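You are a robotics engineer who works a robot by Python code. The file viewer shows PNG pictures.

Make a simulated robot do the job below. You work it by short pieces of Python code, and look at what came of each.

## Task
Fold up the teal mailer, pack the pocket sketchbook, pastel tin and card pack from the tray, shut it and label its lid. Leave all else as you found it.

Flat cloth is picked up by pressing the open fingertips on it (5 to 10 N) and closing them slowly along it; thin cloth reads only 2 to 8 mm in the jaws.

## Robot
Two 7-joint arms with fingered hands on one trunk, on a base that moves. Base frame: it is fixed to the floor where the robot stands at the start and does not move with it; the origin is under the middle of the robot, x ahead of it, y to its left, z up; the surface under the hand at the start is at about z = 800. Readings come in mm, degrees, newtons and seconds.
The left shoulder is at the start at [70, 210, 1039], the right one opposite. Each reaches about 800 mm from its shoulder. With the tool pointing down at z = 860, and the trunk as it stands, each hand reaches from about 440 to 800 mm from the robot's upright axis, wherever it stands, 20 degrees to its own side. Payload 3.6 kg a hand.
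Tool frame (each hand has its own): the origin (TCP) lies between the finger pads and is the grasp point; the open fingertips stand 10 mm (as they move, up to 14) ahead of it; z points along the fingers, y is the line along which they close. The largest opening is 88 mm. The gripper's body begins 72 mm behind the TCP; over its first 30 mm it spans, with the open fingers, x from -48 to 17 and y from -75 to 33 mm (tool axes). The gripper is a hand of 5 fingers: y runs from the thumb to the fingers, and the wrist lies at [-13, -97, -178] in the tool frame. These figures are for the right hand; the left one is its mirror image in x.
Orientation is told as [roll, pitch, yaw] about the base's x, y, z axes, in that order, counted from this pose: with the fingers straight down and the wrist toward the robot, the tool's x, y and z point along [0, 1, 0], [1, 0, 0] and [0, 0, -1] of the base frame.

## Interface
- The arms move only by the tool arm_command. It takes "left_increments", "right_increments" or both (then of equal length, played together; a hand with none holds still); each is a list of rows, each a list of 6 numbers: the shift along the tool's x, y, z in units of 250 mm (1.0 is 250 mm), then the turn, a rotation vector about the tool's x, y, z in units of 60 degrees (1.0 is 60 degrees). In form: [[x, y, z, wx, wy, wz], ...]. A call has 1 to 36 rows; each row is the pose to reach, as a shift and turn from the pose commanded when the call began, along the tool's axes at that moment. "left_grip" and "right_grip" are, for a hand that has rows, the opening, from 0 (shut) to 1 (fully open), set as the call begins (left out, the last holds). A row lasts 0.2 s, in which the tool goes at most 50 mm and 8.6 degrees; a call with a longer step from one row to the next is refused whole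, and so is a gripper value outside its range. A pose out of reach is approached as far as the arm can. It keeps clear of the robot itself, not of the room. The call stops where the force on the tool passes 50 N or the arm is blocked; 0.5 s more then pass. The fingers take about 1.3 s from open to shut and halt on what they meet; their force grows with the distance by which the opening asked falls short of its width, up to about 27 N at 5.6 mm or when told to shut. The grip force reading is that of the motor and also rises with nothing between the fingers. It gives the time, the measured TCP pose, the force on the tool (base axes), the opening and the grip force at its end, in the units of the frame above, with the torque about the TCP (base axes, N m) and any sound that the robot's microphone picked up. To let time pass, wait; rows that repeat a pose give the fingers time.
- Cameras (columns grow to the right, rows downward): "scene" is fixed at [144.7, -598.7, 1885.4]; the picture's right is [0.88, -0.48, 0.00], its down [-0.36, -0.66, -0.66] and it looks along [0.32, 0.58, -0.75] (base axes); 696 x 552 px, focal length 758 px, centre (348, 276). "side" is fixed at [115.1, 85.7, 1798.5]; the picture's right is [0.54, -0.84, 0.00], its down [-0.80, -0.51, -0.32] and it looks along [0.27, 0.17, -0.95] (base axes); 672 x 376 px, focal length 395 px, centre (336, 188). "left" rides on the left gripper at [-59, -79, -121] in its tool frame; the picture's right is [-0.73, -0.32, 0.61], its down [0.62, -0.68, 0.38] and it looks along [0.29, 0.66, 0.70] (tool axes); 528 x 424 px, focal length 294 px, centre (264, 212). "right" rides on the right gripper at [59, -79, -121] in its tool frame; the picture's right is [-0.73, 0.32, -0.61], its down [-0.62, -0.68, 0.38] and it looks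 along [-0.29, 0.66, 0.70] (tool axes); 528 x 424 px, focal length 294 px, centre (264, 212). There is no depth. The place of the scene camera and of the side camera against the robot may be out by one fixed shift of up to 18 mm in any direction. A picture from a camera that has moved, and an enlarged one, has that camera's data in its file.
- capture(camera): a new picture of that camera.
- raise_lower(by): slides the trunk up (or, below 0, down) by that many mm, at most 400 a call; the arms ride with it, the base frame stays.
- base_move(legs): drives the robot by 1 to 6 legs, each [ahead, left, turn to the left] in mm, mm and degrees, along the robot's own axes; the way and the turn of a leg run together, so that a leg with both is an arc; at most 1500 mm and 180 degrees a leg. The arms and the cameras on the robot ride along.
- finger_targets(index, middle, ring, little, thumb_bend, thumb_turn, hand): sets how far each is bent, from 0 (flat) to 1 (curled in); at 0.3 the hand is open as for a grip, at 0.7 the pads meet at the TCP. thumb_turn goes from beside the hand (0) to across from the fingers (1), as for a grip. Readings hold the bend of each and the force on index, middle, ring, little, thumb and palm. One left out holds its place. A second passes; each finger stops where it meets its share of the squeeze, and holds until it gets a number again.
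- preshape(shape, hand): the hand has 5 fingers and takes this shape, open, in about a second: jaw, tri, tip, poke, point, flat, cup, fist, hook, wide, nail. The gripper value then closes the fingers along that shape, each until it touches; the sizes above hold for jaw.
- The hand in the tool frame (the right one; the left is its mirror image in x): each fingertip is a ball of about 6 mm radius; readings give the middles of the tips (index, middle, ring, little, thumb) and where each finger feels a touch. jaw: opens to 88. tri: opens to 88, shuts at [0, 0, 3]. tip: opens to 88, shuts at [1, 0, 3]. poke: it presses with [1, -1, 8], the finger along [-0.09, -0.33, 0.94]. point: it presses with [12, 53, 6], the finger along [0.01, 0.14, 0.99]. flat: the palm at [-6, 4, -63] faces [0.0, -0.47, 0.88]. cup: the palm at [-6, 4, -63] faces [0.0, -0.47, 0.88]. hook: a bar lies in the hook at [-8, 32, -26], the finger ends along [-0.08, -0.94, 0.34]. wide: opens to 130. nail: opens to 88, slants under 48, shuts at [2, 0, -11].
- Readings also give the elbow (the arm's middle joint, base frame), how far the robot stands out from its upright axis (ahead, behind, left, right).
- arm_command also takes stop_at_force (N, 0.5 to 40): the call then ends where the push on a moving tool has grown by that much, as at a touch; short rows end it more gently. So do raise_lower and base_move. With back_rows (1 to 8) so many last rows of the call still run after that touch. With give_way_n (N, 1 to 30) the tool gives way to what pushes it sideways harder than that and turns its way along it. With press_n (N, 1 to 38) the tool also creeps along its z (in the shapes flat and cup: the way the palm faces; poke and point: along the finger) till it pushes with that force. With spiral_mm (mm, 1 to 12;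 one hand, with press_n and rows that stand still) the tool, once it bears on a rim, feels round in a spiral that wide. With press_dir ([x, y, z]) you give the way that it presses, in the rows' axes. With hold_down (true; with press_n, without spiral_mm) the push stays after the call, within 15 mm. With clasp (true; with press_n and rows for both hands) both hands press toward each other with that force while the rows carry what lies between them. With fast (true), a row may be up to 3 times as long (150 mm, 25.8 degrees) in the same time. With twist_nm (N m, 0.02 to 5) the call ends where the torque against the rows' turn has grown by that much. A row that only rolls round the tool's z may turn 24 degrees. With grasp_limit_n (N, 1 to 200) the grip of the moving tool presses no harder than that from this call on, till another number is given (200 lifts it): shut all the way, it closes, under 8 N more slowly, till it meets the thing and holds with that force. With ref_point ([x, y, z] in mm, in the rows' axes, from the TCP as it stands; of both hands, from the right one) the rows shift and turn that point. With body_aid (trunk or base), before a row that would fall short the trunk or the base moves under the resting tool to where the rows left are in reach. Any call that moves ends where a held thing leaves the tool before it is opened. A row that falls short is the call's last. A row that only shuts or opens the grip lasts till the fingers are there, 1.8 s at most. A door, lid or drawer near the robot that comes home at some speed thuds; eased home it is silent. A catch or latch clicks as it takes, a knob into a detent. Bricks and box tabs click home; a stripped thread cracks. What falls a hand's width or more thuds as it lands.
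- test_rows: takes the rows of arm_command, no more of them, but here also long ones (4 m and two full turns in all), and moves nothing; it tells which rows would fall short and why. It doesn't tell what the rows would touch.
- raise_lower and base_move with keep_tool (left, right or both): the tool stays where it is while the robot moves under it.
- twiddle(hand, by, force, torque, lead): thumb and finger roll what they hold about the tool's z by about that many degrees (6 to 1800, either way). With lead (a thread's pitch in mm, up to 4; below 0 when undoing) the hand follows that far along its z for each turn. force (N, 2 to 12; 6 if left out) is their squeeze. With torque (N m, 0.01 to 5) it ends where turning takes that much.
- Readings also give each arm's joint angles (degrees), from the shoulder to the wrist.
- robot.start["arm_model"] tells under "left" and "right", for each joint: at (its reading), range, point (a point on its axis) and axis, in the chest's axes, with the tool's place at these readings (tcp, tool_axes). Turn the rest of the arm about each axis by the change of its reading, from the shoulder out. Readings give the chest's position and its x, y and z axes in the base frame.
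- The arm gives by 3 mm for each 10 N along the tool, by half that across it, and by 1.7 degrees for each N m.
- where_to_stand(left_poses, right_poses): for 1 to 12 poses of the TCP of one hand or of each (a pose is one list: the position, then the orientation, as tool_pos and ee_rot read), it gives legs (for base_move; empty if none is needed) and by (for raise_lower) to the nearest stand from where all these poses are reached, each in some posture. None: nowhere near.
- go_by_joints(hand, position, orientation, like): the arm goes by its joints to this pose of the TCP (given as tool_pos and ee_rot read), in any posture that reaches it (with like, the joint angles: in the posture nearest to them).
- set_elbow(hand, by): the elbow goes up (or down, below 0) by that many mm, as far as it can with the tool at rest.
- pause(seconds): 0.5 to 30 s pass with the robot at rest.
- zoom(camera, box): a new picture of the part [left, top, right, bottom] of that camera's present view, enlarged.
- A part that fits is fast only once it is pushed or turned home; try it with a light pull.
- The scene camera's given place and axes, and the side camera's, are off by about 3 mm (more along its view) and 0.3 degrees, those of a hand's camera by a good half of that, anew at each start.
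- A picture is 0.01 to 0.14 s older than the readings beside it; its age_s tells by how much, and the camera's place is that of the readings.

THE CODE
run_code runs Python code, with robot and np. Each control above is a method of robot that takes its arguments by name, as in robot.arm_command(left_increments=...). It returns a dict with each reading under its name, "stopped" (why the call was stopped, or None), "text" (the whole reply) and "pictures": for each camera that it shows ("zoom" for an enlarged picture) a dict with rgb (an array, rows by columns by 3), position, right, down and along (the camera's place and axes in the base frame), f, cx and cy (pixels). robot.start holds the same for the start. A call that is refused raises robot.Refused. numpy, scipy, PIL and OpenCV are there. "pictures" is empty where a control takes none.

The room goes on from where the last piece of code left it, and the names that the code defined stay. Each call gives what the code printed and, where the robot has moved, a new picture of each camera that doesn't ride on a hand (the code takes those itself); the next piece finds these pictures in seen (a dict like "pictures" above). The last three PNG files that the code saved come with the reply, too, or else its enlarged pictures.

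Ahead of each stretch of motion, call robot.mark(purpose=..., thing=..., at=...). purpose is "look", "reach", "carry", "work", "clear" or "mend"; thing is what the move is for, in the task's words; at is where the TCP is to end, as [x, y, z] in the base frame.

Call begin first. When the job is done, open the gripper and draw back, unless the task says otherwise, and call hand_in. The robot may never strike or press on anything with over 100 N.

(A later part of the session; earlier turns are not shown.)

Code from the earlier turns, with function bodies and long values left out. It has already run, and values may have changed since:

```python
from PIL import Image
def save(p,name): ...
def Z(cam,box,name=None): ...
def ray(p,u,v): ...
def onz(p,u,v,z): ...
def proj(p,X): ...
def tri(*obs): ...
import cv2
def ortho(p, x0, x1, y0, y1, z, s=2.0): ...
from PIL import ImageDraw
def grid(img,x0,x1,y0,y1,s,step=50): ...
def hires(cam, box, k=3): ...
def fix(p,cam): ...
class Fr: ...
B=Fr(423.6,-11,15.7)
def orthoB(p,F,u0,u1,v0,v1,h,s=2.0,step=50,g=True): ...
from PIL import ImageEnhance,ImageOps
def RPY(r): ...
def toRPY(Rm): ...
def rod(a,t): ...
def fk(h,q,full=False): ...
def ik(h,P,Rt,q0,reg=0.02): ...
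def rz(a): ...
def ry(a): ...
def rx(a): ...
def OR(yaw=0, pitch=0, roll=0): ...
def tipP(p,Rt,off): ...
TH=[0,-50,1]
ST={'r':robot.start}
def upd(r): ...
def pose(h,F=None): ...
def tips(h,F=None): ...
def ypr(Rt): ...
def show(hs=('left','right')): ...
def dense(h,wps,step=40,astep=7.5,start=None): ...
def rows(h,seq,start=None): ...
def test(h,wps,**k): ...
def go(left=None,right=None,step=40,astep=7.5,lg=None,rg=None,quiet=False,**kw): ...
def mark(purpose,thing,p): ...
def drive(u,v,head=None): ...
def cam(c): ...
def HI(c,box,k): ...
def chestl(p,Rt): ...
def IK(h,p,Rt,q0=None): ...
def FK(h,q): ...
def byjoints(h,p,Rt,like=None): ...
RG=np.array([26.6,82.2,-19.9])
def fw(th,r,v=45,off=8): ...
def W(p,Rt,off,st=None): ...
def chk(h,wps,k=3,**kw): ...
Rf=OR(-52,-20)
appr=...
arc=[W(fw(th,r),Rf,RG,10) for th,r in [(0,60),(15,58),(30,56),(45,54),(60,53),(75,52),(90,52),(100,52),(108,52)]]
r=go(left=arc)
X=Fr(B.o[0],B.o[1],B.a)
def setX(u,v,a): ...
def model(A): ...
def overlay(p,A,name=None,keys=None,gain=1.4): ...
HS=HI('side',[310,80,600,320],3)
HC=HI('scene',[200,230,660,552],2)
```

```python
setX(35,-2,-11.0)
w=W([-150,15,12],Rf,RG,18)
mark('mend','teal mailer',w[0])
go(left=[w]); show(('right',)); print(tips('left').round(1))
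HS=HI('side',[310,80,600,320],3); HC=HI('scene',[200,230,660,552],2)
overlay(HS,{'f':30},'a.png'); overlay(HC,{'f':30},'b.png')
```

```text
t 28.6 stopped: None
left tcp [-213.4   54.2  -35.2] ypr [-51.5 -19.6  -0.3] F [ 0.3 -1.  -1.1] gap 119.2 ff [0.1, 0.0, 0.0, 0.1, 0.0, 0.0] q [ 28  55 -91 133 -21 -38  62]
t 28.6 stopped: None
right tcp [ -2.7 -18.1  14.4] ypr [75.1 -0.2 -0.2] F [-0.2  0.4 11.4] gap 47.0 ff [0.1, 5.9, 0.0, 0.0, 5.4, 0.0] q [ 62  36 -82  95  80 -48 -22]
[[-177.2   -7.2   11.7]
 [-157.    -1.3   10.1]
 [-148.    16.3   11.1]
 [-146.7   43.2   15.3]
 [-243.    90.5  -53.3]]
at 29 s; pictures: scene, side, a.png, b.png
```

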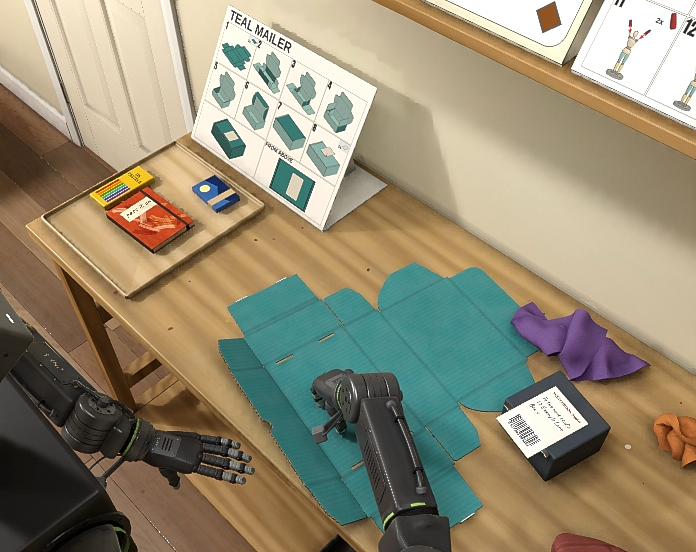

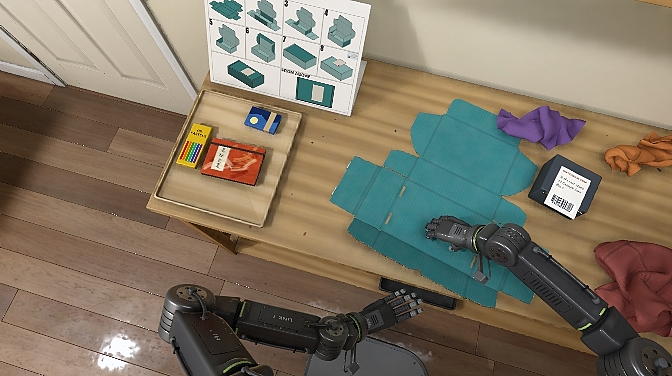

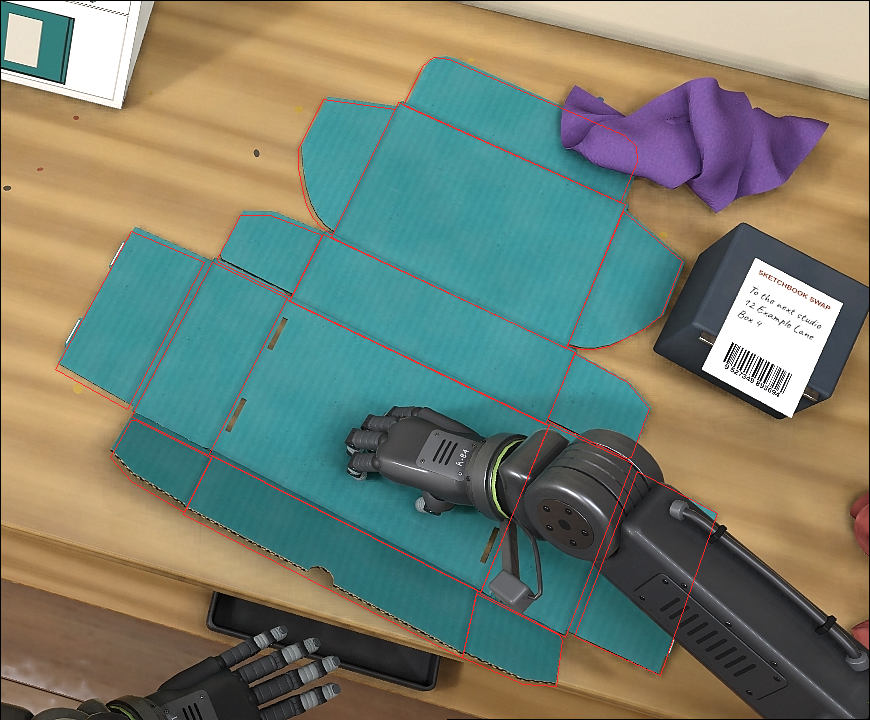

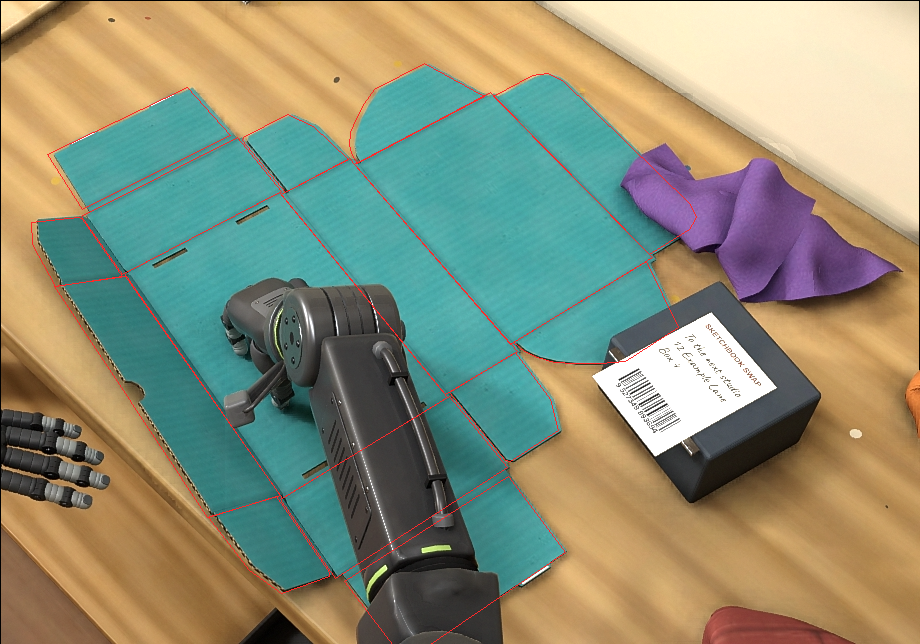

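```python
def XB(p,Rt=None):
    pp=B.l(X.w(p)); return pp if Rt is None else (pp,B.R.T@X.R@Rt)
setX(36,-2,-10.7)
p,Rt=pose('right'); w=XB([5,-12,26],OR(90))
mark('mend','teal mailer',XB([5,-12,0]))
go(right=[(p+[3,0,12],Rt),(w[0],w[1],20)])
r=upd(robot.preshape(hand='right',shape='wide')); print(r['right_fingertips'],r['right_bend']); print(tips('right').round(1))
```

```text
t 29.9 stopped: None
right tcp [ 38.7 -13.8  19.4] ypr [79.1  0.   0.3] F [ 0.5 -0.9  0.3] gap 43.1 ff [0.1, 0.1, 0.0, 0.0, 0.0, 0.0] q [ 64  30 -79  82  89 -53 -36]
[[5.1, 68.3, -11.4], [-8.5, 68.1, -9.2], [-22.8, 66.1, -10.3], [-38.1, 62.3, -26.9], [-1.4, -69.5, -11.4]] [0.14, 0.18, 0.16, 0.06, 0.0, 1.0]
[[ 47.   54.1  30.6]
 [ 60.3  51.4  28.4]
 [ 74.   46.7  29.4]
 [ 88.4  40.1  46. ]
 [ 27.4 -82.4  30.6]]
at 31 s; pictures: scene, side
```

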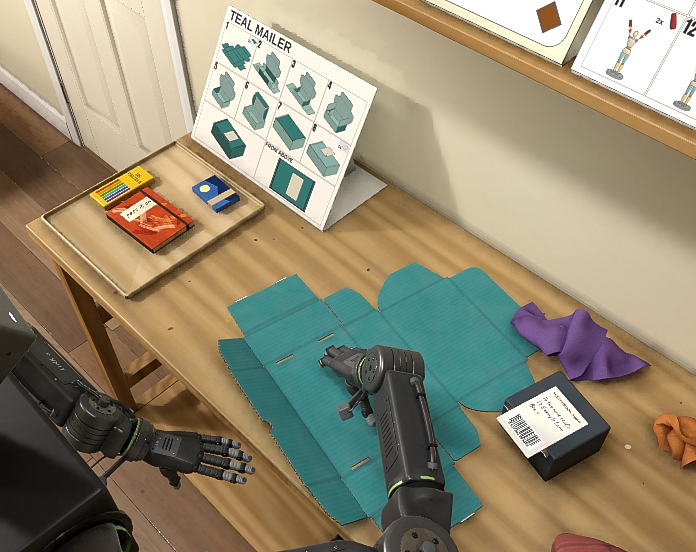

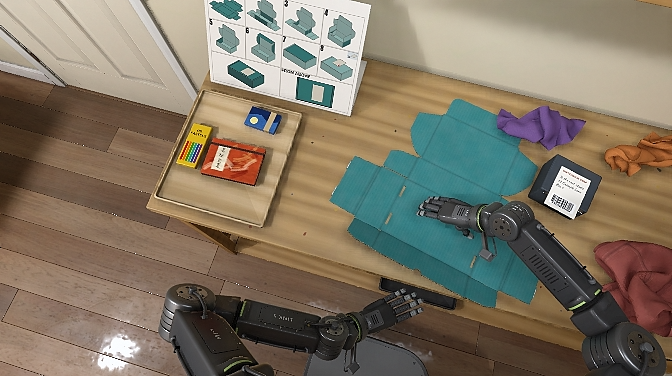

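```python
p,Rt=pose('right')
mark('mend','teal mailer',[-13,13,0])
r=go(right=[(p+[0,0,-9],Rt,5)]+[(p+[0,0,-9],Rt)]*5,press_n=8,hold_down=True); print(r['right_touch'],r['right_fingertips']); print(tips('right').round(1))
p,Rt=pose('right')
rel=X.l(B.w(p)); print(rel)
tgt=rel+[-18,25,0]
if sum(r['right_finger forces'])>4:
    r=go(right=[(tgt,rz(10.7)@Rt,6)],press_n=8,hold_down=True); print(r['right_touch'])
setX(-18,25,0)
HS=HI('side',[310,80,600,330],3); overlay(HS,{'f':31},'a.png')
```

```text
t 32.6 stopped: None
right tcp [ 38.  -15.3  -4.2] ypr [79.1 -0.4 -0.1] F [-0.5 -2.5  7.5] gap 130.0 ff [0.0, 6.1, 0.1, 0.1, 2.2, 0.0] q [ 62  29 -79  79  89 -50 -39]
[None, [-7.7, 74.7, -7.3], None, None, [0.1, -70.5, -8.6]] [[5.5, 71.3, -12.4], [-8.7, 72.0, -11.6], [-22.5, 71.1, -15.2], [-39.6, 64.4, -32.5], [0.5, -71.2, -12.8]]
[[ 46.   55.6   8.7]
 [ 60.1  53.6   7.9]
 [ 73.4  50.1  11.5]
 [ 88.9  40.2  28.8]
 [ 24.  -85.2   8.1]]
[  4.39699994 -12.74595052  -4.2       ]
t 35.3 stopped: None
right tcp [-12.9  12.5  -3. ] ypr [89.2 -0.8  0.2] F [ 3.3 -0.6  8.2] gap 129.9 ff [0.0, 7.4, 0.0, 0.0, 1.0, 0.0] q [ 60  29 -80  87  88 -52 -41]
[None, [-9.7, 73.4, -5.6], None, None, [1.1, -70.7, -7.9]]
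at 35 s; pictures: scene, side, a.png
```

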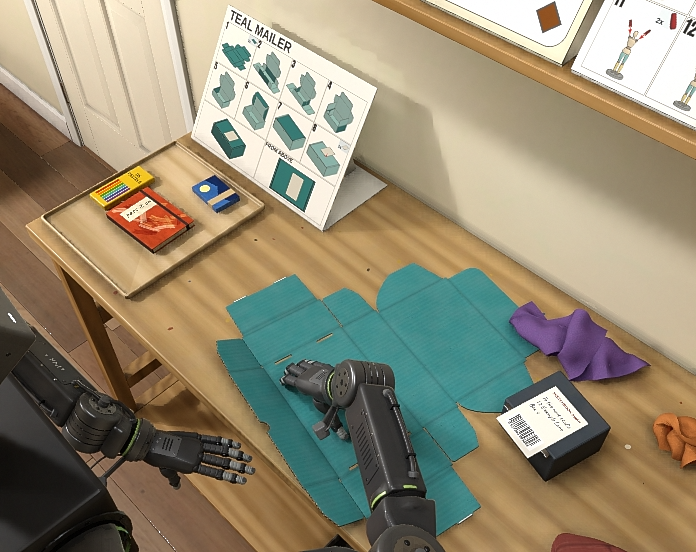

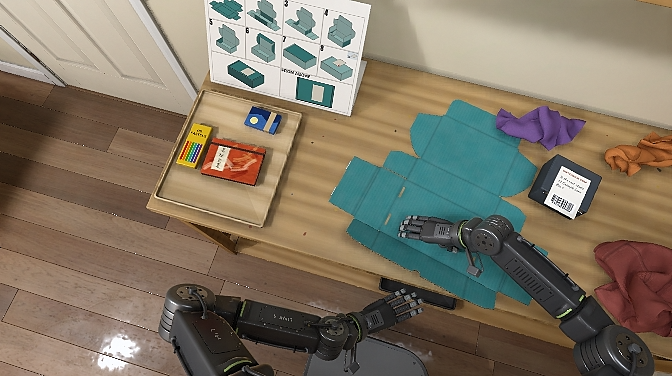

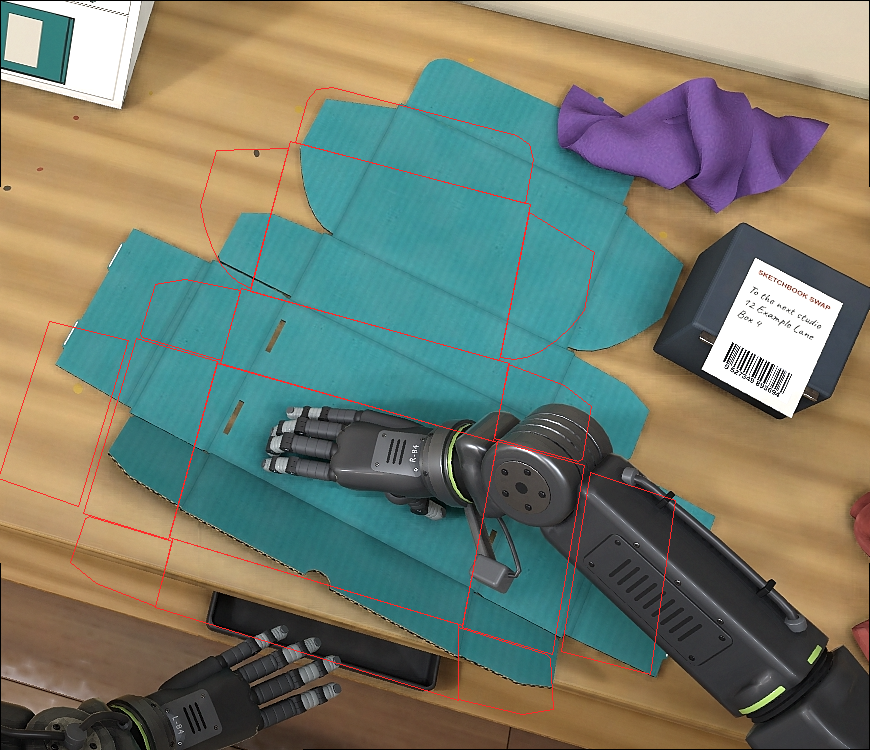

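```python
setX(35,-1,-10.6)
def XW(p,Rt,off=(0,0,0),st=None):
    w=XB(tipP(p,Rt,off),Rt); return w if st is None else w+(st,)
p,Rt=pose('right'); w=XW([6,0,8],OR(90))
mark('mend','teal mailer',w[0])
go(right=[(p+[4,0,13],Rt),(w[0]+[0,0,3],w[1],22)],left=[XW([-145,12,16],OR(-40,-16),RG,12)])
p,Rt=pose('right')
r=go(right=[(p-[0,0,max(0,p[2]-3)],Rt)]*8,press_n=32,hold_down=True); print(r['right_touch'],r['right_fingertips']); print(tips('right',X).round(1))
arc=[XW(fw(th,r_,12),OR(-40,pt),RG,9) for th,r_,pt in [(30,58,-15),(45,57,-13),(60,57,-11),(75,57,-8),(90,57,-5),(105,57,-2),(115,57,0),(122,57,0)]]
test('left',arc)
for w in arc: print((w[0]+w[1]@TH).round())
```

```text
t 37.0 stopped: None
left tcp [-172.    78.3  -25. ] ypr [-50.4 -16.4  -0.1] F [0.4 0.3 0.3] gap 119.2 ff [0.1, 0.0, 0.0, 0.0, 0.0, 0.0] q [ 37  58 -91 133  -7 -37  57]
right tcp [41.5 -1.8  7.9] ypr [80.   1.   0.1] F [-0.1 -0.3 -1.2] gap 129.7 ff [0.0, 0.0, 0.0, 0.0, 0.0, 0.0] q [ 63  26 -78  78  87 -53 -37]
t 39.3 stopped: None
right tcp [39.9  0.3 -7.2] ypr [80.  -1.  -0.7] F [-1.7 -6.5 32.4] gap 128.9 ff [1.4, 19.6, 0.0, 0.0, 11.6, 0.1] q [ 60  26 -78  76  88 -51 -40]
[[5.0, 70.2, -6.7], [-7.2, 77.0, -7.0], None, None, [-0.1, -72.1, -9.6]] [[5.4, 69.7, -12.4], [-9.3, 73.5, -12.3], [-22.5, 71.1, -15.2], [-39.6, 64.4, -32.5], [0.2, -71.1, -12.5]]
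[[ -1.7  71.6   6.3]
 [ 12.9  75.6   6.5]
 [ 26.1  73.2   9.5]
 [ 43.1  66.4  26.9]
 [  4.9 -69.1   4.1]]
left 15 every row is in reach
left fingertips at the last pose, as now bent (base frame): [[381.0, -22.0, 854.0], [398.0, -11.0, 849.0], [403.0, 8.0, 853.0], [398.0, 33.0, 863.0], [279.0, 61.0, 832.0]]
[-192.  113.  -30.]
[-185.  113.  -13.]
[-176.  112.    2.]
[-165.  112.   16.]
[-152.  110.   27.]
[-138.  109.   34.]
[-129.  108.   37.]
[-122.  106.   34.]
at 39 s; pictures: scene, side
```

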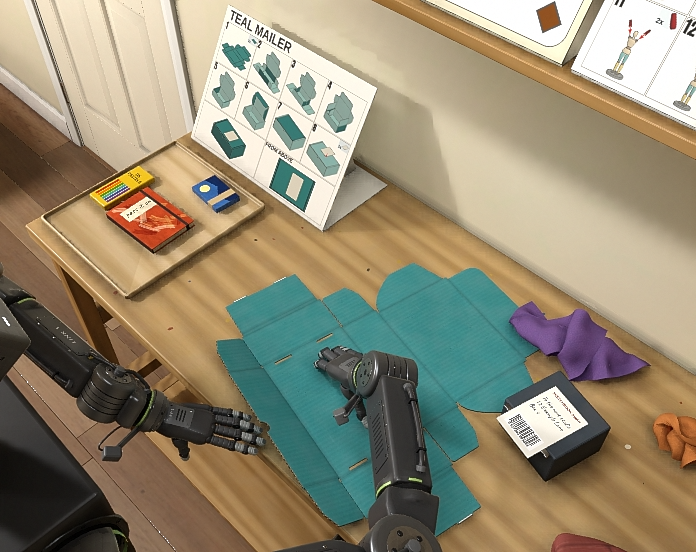

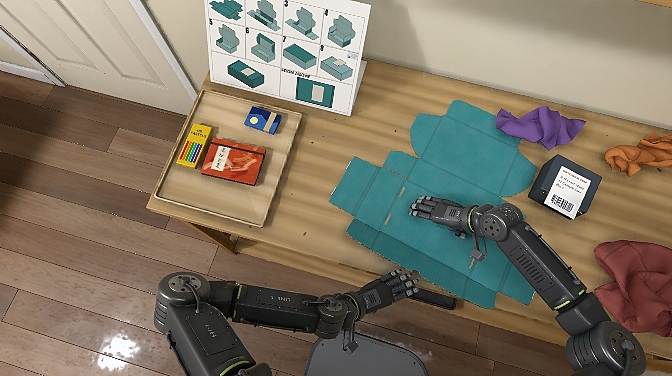

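```python
mark('work','teal mailer front wall',arc[-1][0])
r=go(left=[w[:2]+(6,) for w in arc]); show(('right',)); print(tips('left',X).round(1)); print(r['left_touch'])
HS=HI('side',[310,80,600,330],3); HC=HI('scene',[200,230,660,552],2)
overlay(HS,{'f':120},'a.png'); overlay(HC,{'f':120},'b.png')
```

```text
t 44.4 stopped: None
left tcp [-90.9  67.4  35.5] ypr [-50.9  -0.1   0.1] F [-2.1  1.1  1.3] gap 119.2 ff [0.0, 0.0, 2.7, 0.0, 0.0, 0.0] q [ 69  46 -97 125  42 -50  40]
t 44.4 stopped: None
right tcp [41.1  1.4 -6.2] ypr [80.1 -1.3 -0.7] F [-0.4 -2.3 32.4] gap 130.0 ff [0.1, 21.8, 0.0, 0.0, 10.3, 0.1] q [ 60  26 -77  76  88 -51 -41]
[[ -78.9  -16.6   57. ]
 [ -62.9   -6.4   52.3]
 [ -58.2    9.6   57.2]
 [ -57.3   36.7   67. ]
 [-174.9   76.2   34.1]]
[None, None, [26.8, 88.4, -20.4], None, None]
at 45 s; pictures: scene, side, a.png, b.png
```

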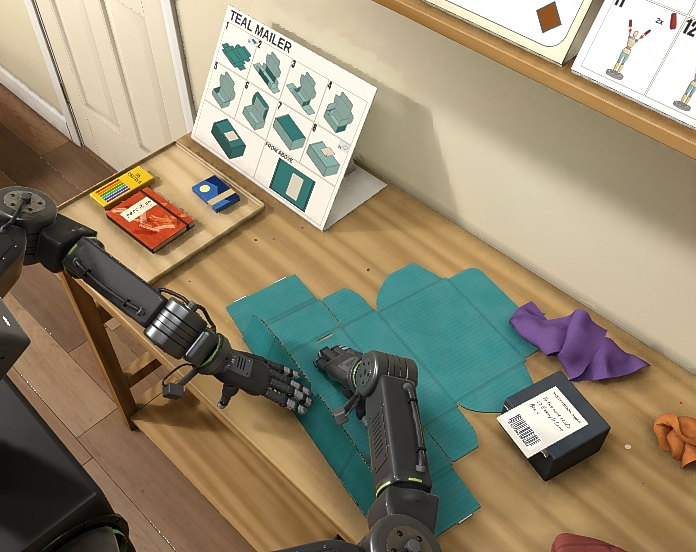

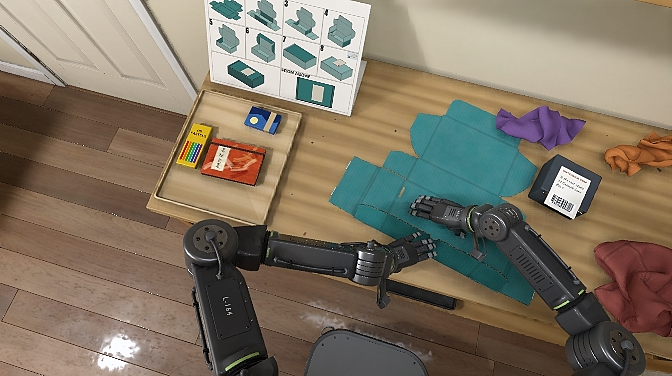

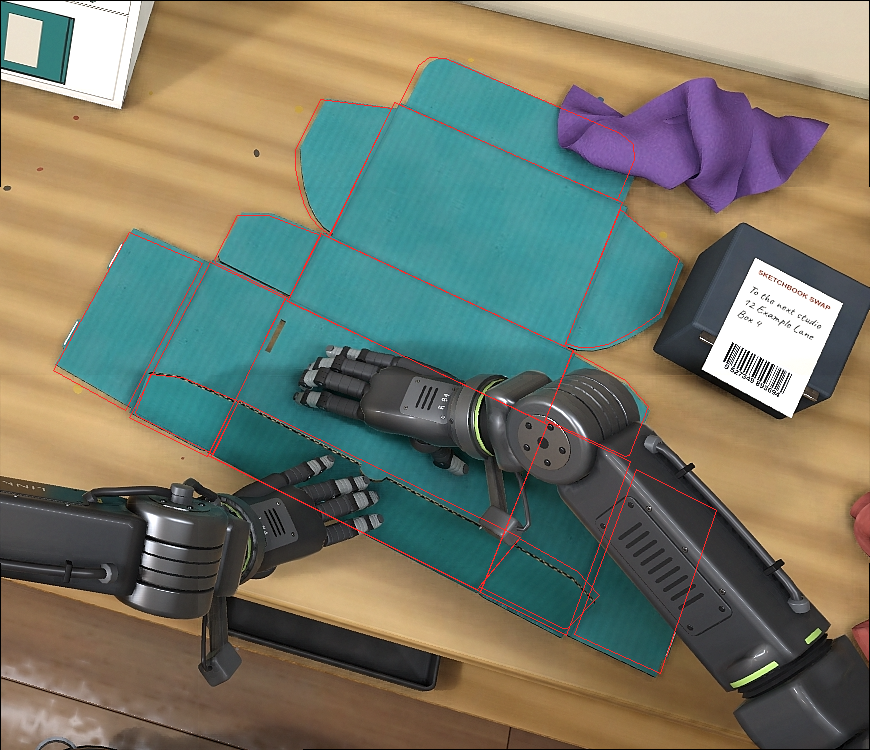

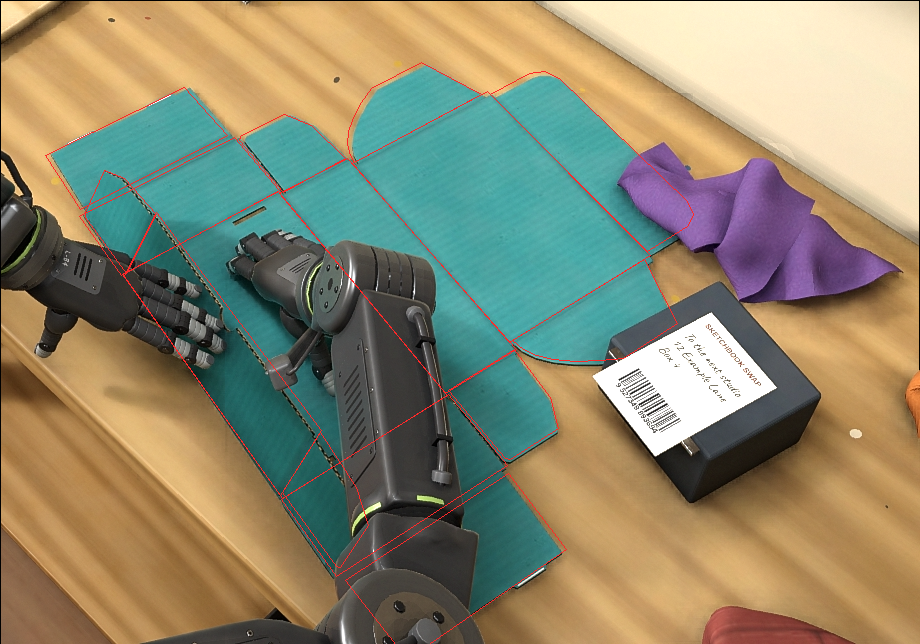

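```python
setX(35,-2,-10.9)
w1=XW([-105,20,72],OR(-42,0),RG,14); w2=XW([-150,110,115],OR(-45,-6),RG,35)
mark('clear','teal mailer front wall',w2[0])
r=go(left=[w1,w2]); 
HS=HI('side',[310,80,600,330],3); HC=HI('scene',[200,230,660,552],2)
overlay(HS,{'f':90},'a.png'); overlay(HC,{'f':90},'b.png')
```

```text
t 47.8 stopped: None
left tcp [-155.8  187.7   84.2] ypr [-55.6  -5.7  -0. ] F [ 0.8 -0.5  0.3] gap 119.2 ff [0.0, 0.0, 0.0, 0.0, 0.0, 0.0] q [ 72  82 -98 142  59 -34  12]
at 48 s; pictures: scene, side, a.png, b.png
```

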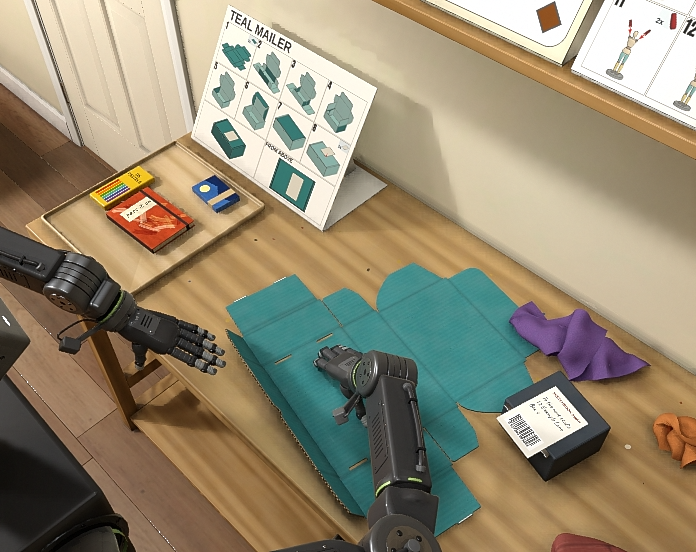

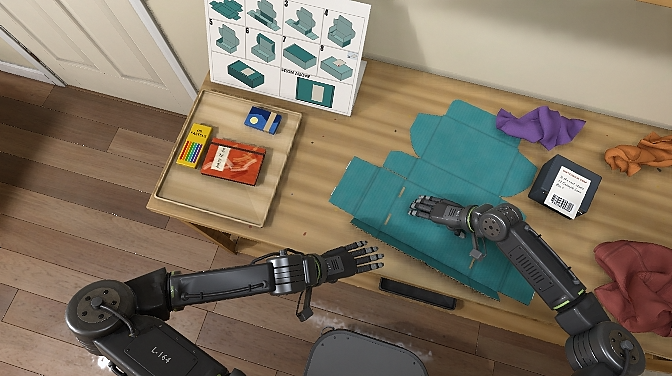

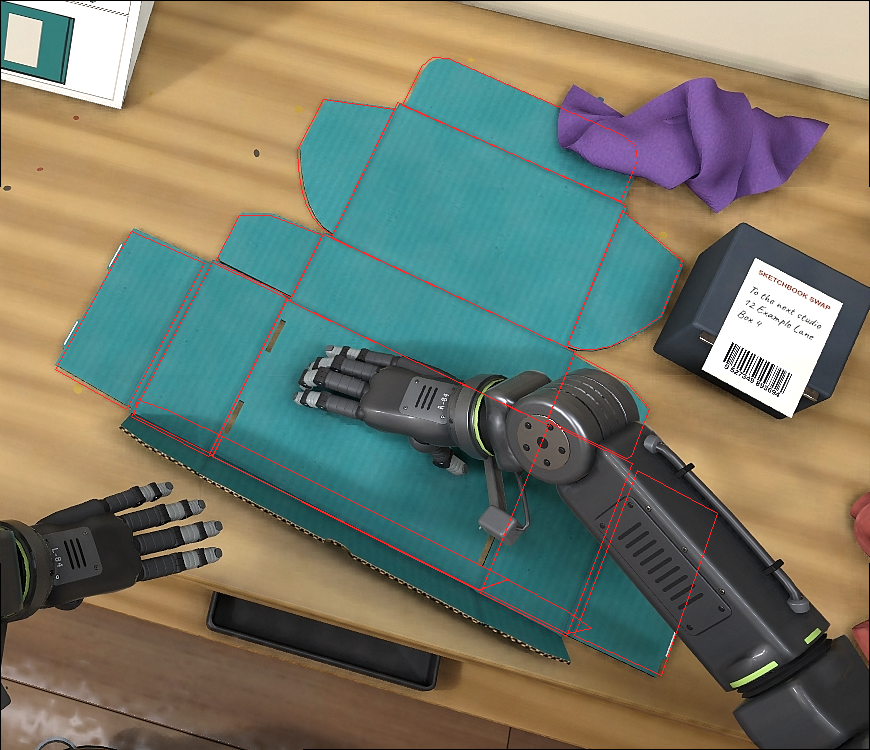

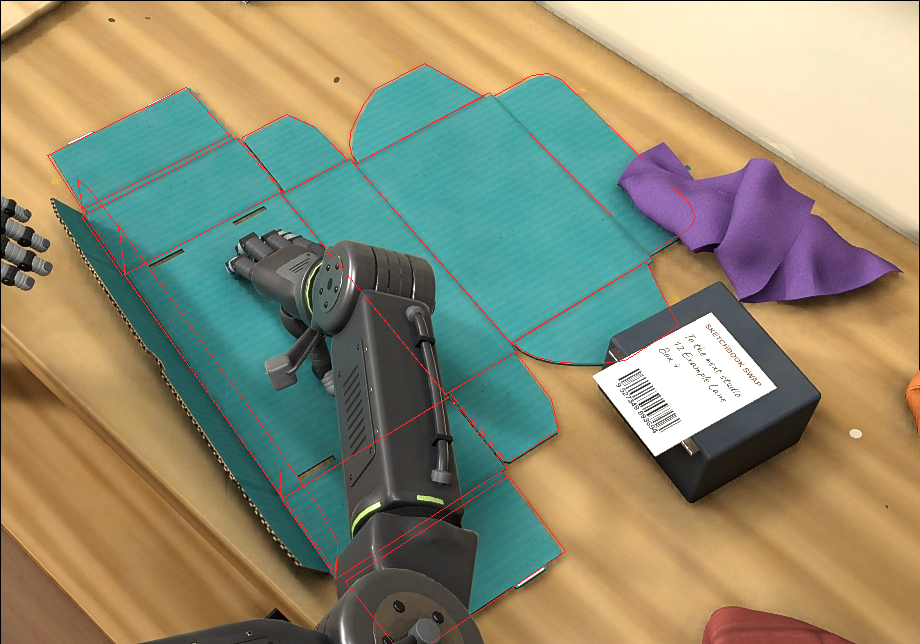

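```python
FL=np.array([[-10.0,80.3,-18.8],[9.5,89.2,-16.4],[26.6,82.2,-19.9],[45.2,63.9,-31.7]])
def pushpose(hinge,rad,nin,r_,Rt,tp,ref=2,off=8):
    # hinge point, radial dir, inward normal; tips touch the outer face
    o=tp@Rt.T; p=np.array(hinge,float)+r_*rad-o[ref]
    d=((p+o-hinge)@nin).max(); return p-(d+off)*nin
def fwp(th,r_,v,Rt,st=7):
    t=np.radians(th); p=pushpose([-79.5,v,2.5],np.array([-np.cos(t),0,np.sin(t)]),np.array([np.sin(t),0,np.cos(t)]),r_,Rt,FL)
    return XB(p,Rt)+(st,)
print(onz(HS,330,541,66),X.l(tri((HS,131,430),(HC,66,222))[0]))
arc=[fwp(52,56,20,OR(-40,-10),30)]+[fwp(th,56,14,OR(-40,pt),st) for th,pt,st in [(65,-9,12),(80,-7,14),(95,-4,14),(110,-1,14),(125,2,9),(138,4,7),(150,6,7)]]
pre=XW([-140,40,52],OR(-42,-10),RG,35)
mark('work','teal mailer front wall',arc[-1][0])
test('left',[pre]+arc)
r=go(left=[pre]+arc); show(('right',)); print(tips('left',X).round(1)); print(r['left_touch'])
HS=HI('side',[310,150,600,330],3); HC=HI('scene',[200,280,560,552],2)
overlay(HS,{'f':150},'a.png'); overlay(HC,{'f':150},'b.png')
```

```text
[535.38930854 -79.90717544  66.        ] [-96.22107422 192.35495463  14.91037504]
left 19 every row is in reach
left fingertips at the last pose, as now bent (base frame): [[400.0, -23.0, 841.0], [417.0, -11.0, 834.0], [422.0, 8.0, 839.0], [418.0, 32.0, 852.0], [297.0, 63.0, 832.0]]
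t 52.2 stopped: None
left tcp [-72.   66.9  30.9] ypr [-51.2   4.6   0.1] F [-7.2  3.7  8.2] gap 119.2 ff [0.0, 0.8, 9.6, 0.1, 0.0, 0.0] q [ 72  42 -97 118  50 -52  35]
t 52.2 stopped: None
right tcp [40.2  1.9 -5. ] ypr [80.  -1.3 -0.7] F [ 1.1 -1.5 30.4] gap 129.3 ff [0.1, 21.1, 0.0, 0.0, 9.6, 0.0] q [ 60  26 -77  76  88 -51 -41]
[[ -59.5  -14.2   45.6]
 [ -40.3   -7.2   44.6]
 [ -42.9    9.3   42.6]
 [ -39.    38.5   57.2]
 [-156.7   79.5   33.6]]
[None, [11.4, 96.1, -17.8], [22.7, 87.1, -18.3], None, None]
Traceback (most recent call last):
  File "code29", line 16, in <module>
    HS=HI('side',[310,150,600,330],3); HC=HI('scene',[200,280,560,552],2)
                                          ~~^^^^^^^^^^^^^^^^^^^^^^^^^^^^^
  File "code13", line 3, in HI
    def HI(c,box,k): return fix(hires(c,box,k),c)
                                ~~~~~^^^^^^^^^
  File "code7", line 15, in hires
    p=Z(cam,[float(x),float(y),float(x+w),float(y+h)])
  File "code3", line 3, in Z
    r=robot.zoom(camera=cam,box=box); p=r['pictures']['zoom']
Refused: 556.0 is not a number from 0 to 552
at 52 s; pictures: scene, side, 221_zoom.png, 222_zoom.png, 223_zoom.png
```

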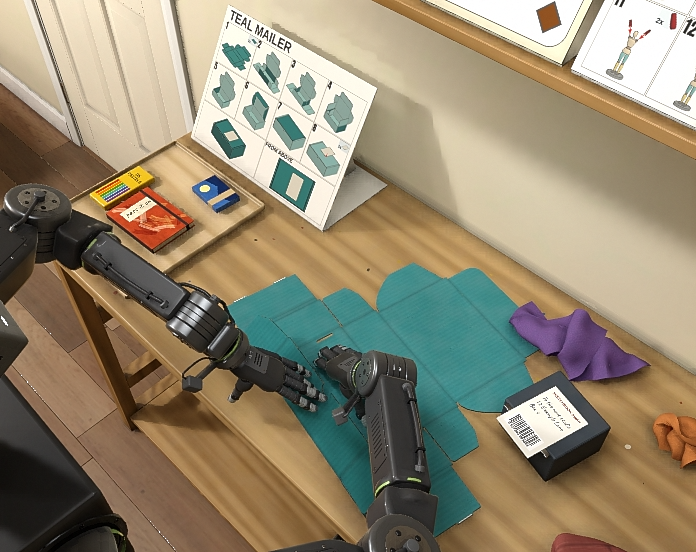

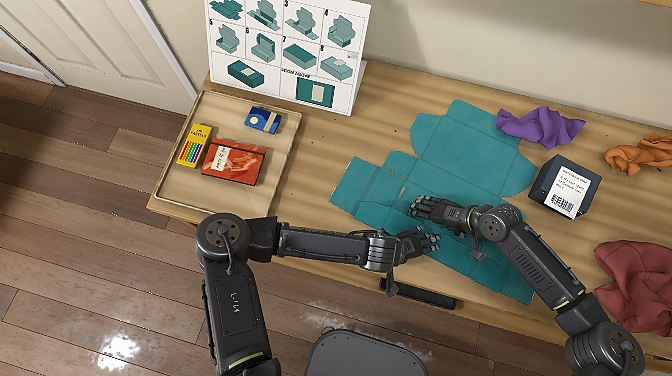

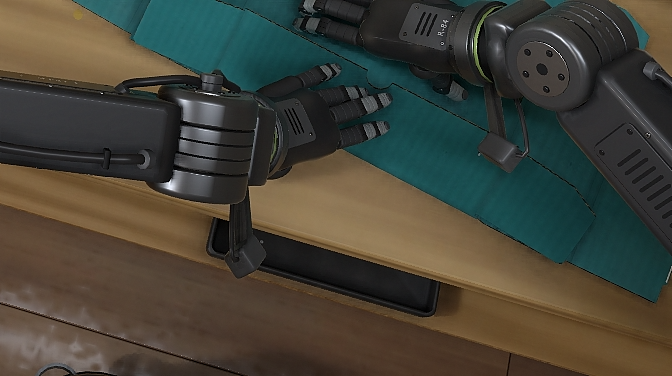

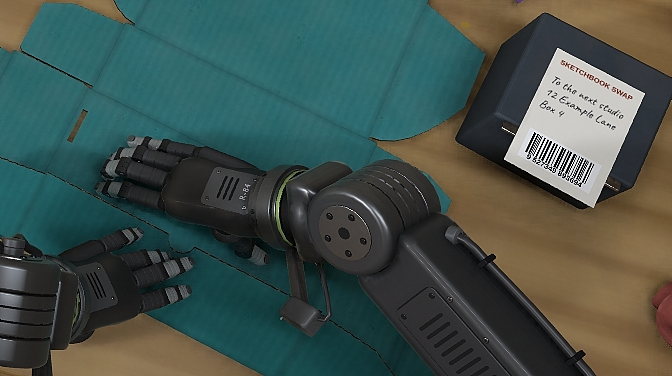

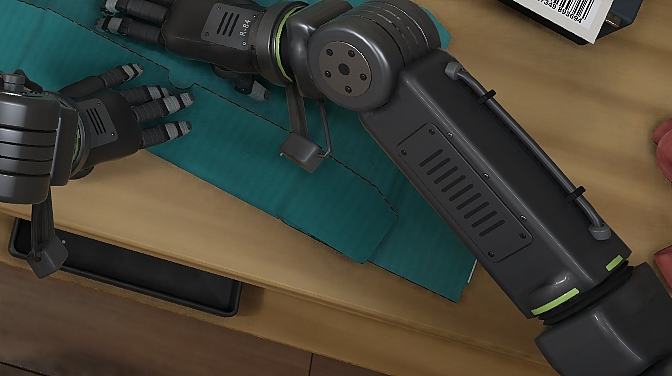

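```python
def hires(cam,box,k=3):
    base=robot.capture(camera=cam)['pictures'][cam]
    H,W=base['rgb'].shape[:2]
    l,t,r_,b=box
    out=np.zeros((int((b-t)*k),int((r_-l)*k),3),np.uint8)
    w,h=W/k,H/k
    nx=int(np.ceil((r_-l)/(w*0.97))); ny=int(np.ceil((b-t)/(h*0.97)))
    V=dict(base); V['f']=base['f']*k; V['cx']=(base['cx']-l)*k; V['cy']=(base['cy']-t)*k
    uu,vv=np.meshgrid(np.arange(out.shape[1])+0.5,np.arange(out.shape[0])+0.5)
    D=np.array(V['along'])+((uu-V['cx'])/V['f'])[...,None]*np.array(V['right'])+((vv-V['cy'])/V['f'])[...,None]*np.array(V['down'])
    for x in (np.linspace(l,r_-w,nx) if nx>1 else [(l+r_-w)/2]):
        for y in (np.linspace(t,b-h,ny) if ny>1 else [(t+b-h)/2]):
            x=min(max(0,x),W-w); y=min(max(0,y),H-h)
            p=Z(cam,[float(x),float(y),float(min(W,x+w)),float(min(H,y+h))])
            uv=proj(p,np.array(p['position'])+D*1000).astype('float32')
            m=(uv[...,0]>=0.5)&(uv[...,0]<=W-0.5)&(uv[...,1]>=0.5)&(uv[...,1]<=H-0.5)
            im=cv2.remap(np.asarray(p['rgb']).astype('uint8'),uv[...,0]-0.5,uv[...,1]-0.5,cv2.INTER_LINEAR)
            out[m]=im[m]
    V['rgb']=out
    return V
HS=HI('side',[330,170,550,320],4); HC=HI('scene',[210,280,490,552],3)
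overlay(HS,{'f':140},'a.png'); overlay(HC,{'f':140},'b.png')
Image.fromarray(np.hstack([np.asarray(overlay(cam('left'),{'f':140},gain=1.2)),np.asarray(overlay(cam('right'),{'f':140},gain=1.2))])).save('c.png')
print(ST['r']['text'])
```

```text
clock: 52.2
left_tool_pos: [336.4, 35.0, 830.9]
left_ee_rot: [0.1, 4.6, -35.5]
left_wrist_force: [-7.9, 1.6, 8.2]
left_wrist_torque: [-0.3, -0.7, -0.05]
left_finger_gap: 119.2
left_finger_force: 4.9
left_shape: fingers
left_bend: [0.0, 0.0, 0.01, 0.0, 0.31, 1.0]
left_finger forces: [0.0, 0.8, 9.6, 0.1, 0.0, 0.0]
left_fingertips: [[-9.1, 83.1, -21.4], [8.7, 93.3, -21.2], [19.6, 80.8, -18.2], [44.4, 63.8, -31.4], [-0.5, -50.2, 1.3]]
left_touch: [-, [11.4, 96.1, -17.8], [22.7, 87.1, -18.3], -, -]
left_joint angles: [71.8, 42.1, -97.0, 118.2, 50.5, -52.1, 35.2]
left_elbow: [126.1, 334.9, 1075.2]
right_tool_pos: [462.0, 2.8, 795.0]
right_ee_rot: [-0.7, -1.3, 95.7]
right_wrist_force: [1.5, -1.1, 30.4]
right_still pressing with: 32
right_wrist_torque: [0.95, -0.04, -0.01]
right_finger_gap: 129.3
right_finger_force: 0.0
right_shape: wide
right_bend: [0.12, 0.15, 0.12, 0.0, 0.0, 1.0]
right_finger forces: [0.1, 21.1, 0.0, 0.0, 9.6, 0.0]
right_fingertips: [[4.7, 70.6, -12.3], [-10.2, 71.0, -12.4], [-22.5, 71.1, -15.2], [-39.6, 64.4, -32.5], [0.1, -70.4, -14.3]]
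right_touch: [-, [-7.1, 75.4, -5.2], -, -, [-0.2, -71.3, -9.4]]
right_joint angles: [60.2, 25.7, -77.3, 76.2, 87.8, -50.8, -40.7]
right_elbow: [341.5, -345.0, 1016.6]
left joints allow a turn about the tool's z of: [130.0, -150.0]
trunk travel left (down, up): [-692.0, 248.0]
robot x, y, heading: [-54.5, -129.9, 16.1]
stands out: [593.0, 267.0, 459.0, 390.0]
chest position: [-61.4, -129.0, 1155.8]
chest axes: [[0.9619, 0.2733, 0.0027], [-0.2733, 0.9619, -0.0007], [-0.0028, -0.0001, 1.0]]
at 52 s; pictures: a.png, b.png, c.png
```

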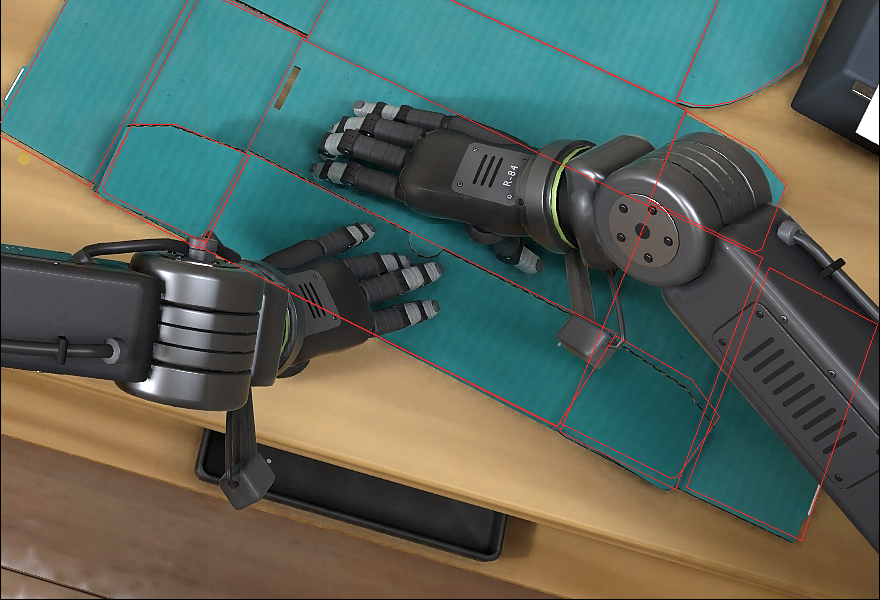

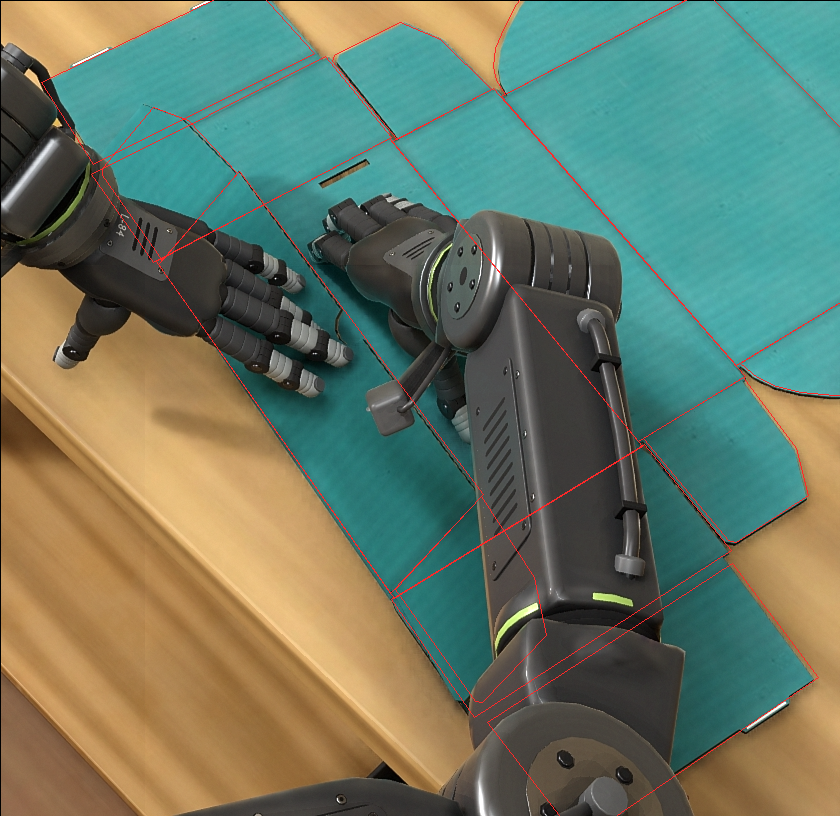

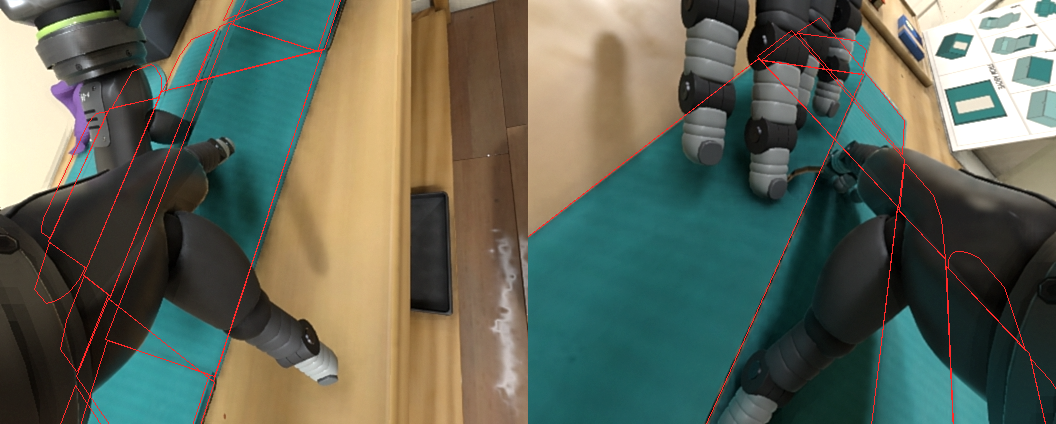

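```python
mark('work','teal mailer front wall',pose('left')[0])
upd(robot.pause(seconds=3)); show(('left',))
back=[fwp(th,56,14,OR(-40,pt),st) for th,pt,st in [(125,2,10),(100,-2,14),(75,-5,16),(55,-7,16)]]
mark('clear','teal mailer front wall',back[-1][0])
r=go(left=back)
HS=HI('side',[330,170,550,320],4); HC=HI('scene',[210,280,490,552],3)
overlay(HS,{'f':70},'a.png'); overlay(HC,{'f':70},'b.png')
```

```text
t 55.3 stopped: None
left tcp [-72.   63.3  29.7] ypr [-52.2   4.7   0.3] F [-6.8 -0.3  6.7] gap 119.2 ff [0.0, 5.6, 4.1, 0.0, 0.0, 0.0] q [ 72  42 -97 118  51 -52  34]
t 57.6 stopped: None
left tcp [-153.6   76.5   16.6] ypr [-51.1  -7.5   0.6] F [-6.6 -3.8  8.4] gap 119.2 ff [0.0, 0.0, 12.5, 0.0, 0.1, 0.0] q [ 56  54 -97 136  18 -47  50]
at 58 s; pictures: scene, side, a.png, b.png
```

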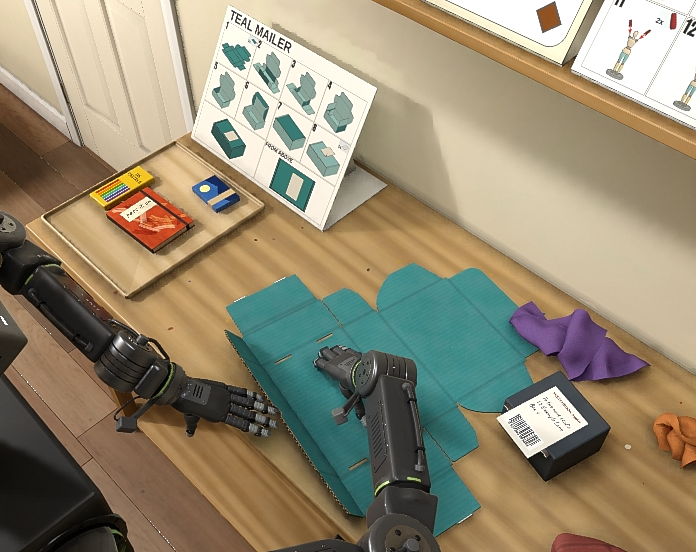

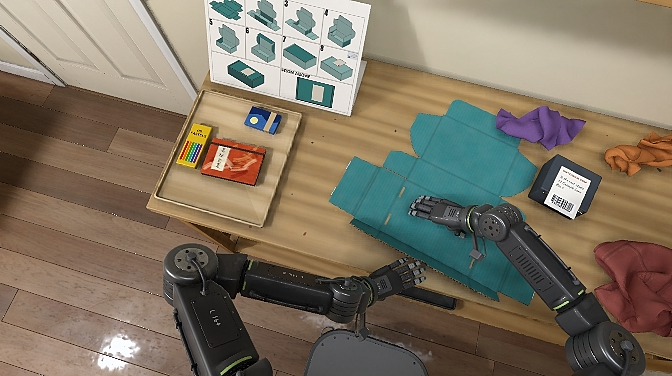

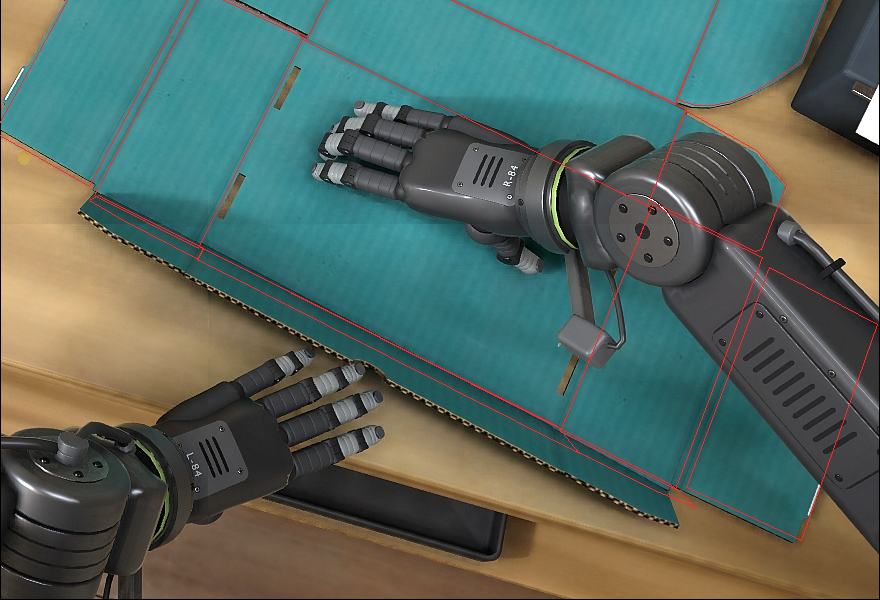

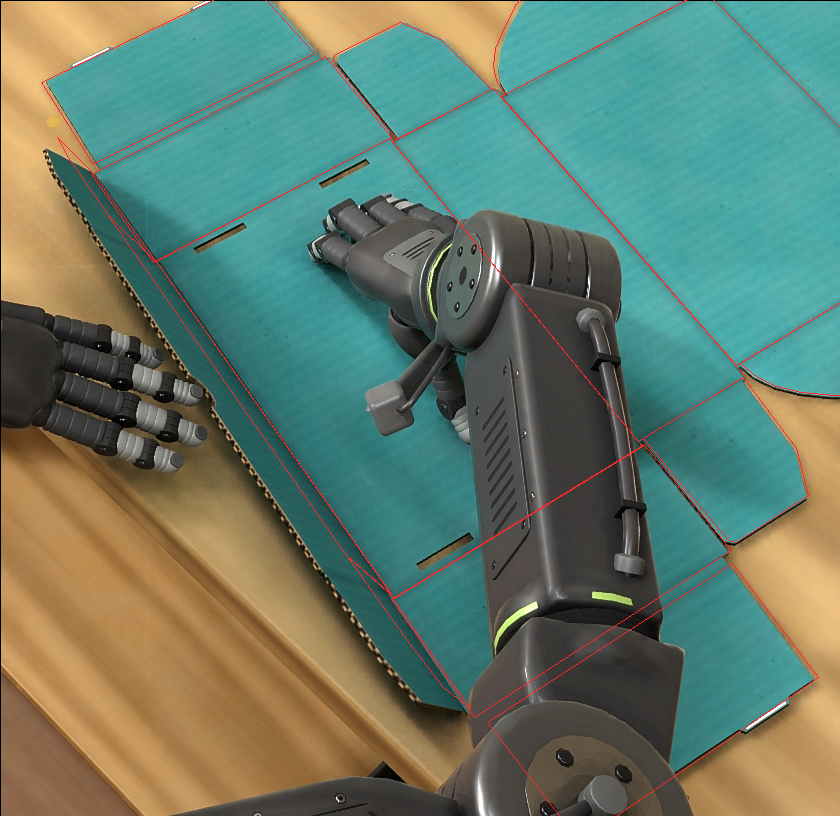

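```python
r=ST['r']; print(r['left_fingertips'],r['left_touch'],r['left_bend']); print(tips('left',X).round(1))
p,Rt=pose('left',X); print([None if t is None else (p+Rt@np.array(t)).round(1) for t in r['left_touch']])
Z('scene',[240,385,300,445],'a.png'); Z('side',[385,245,445,285],'b.png'); Z('left',[160,90,300,210],'c.png')
```

```text
[[-9.1, 83.1, -21.4], [8.8, 89.9, -17.3], [27.1, 87.2, -25.9], [44.4, 63.8, -31.4], [-0.5, -50.2, 1.3]] [None, None, [29.8, 92.1, -27.6], None, None] [0.0, 0.0, 0.0, 0.0, 0.31, 1.0]
[[-145.3  -17.1   48.6]
 [-128.2   -8.    45.6]
 [-119.3    8.3   53.9]
 [-126.5   37.    56.5]
 [-238.3   73.1    8.8]]
[None, None, array([-114.1,    7.4,   56.3]), None, None]
at 58 s; pictures: a.png, b.png, c.png
```

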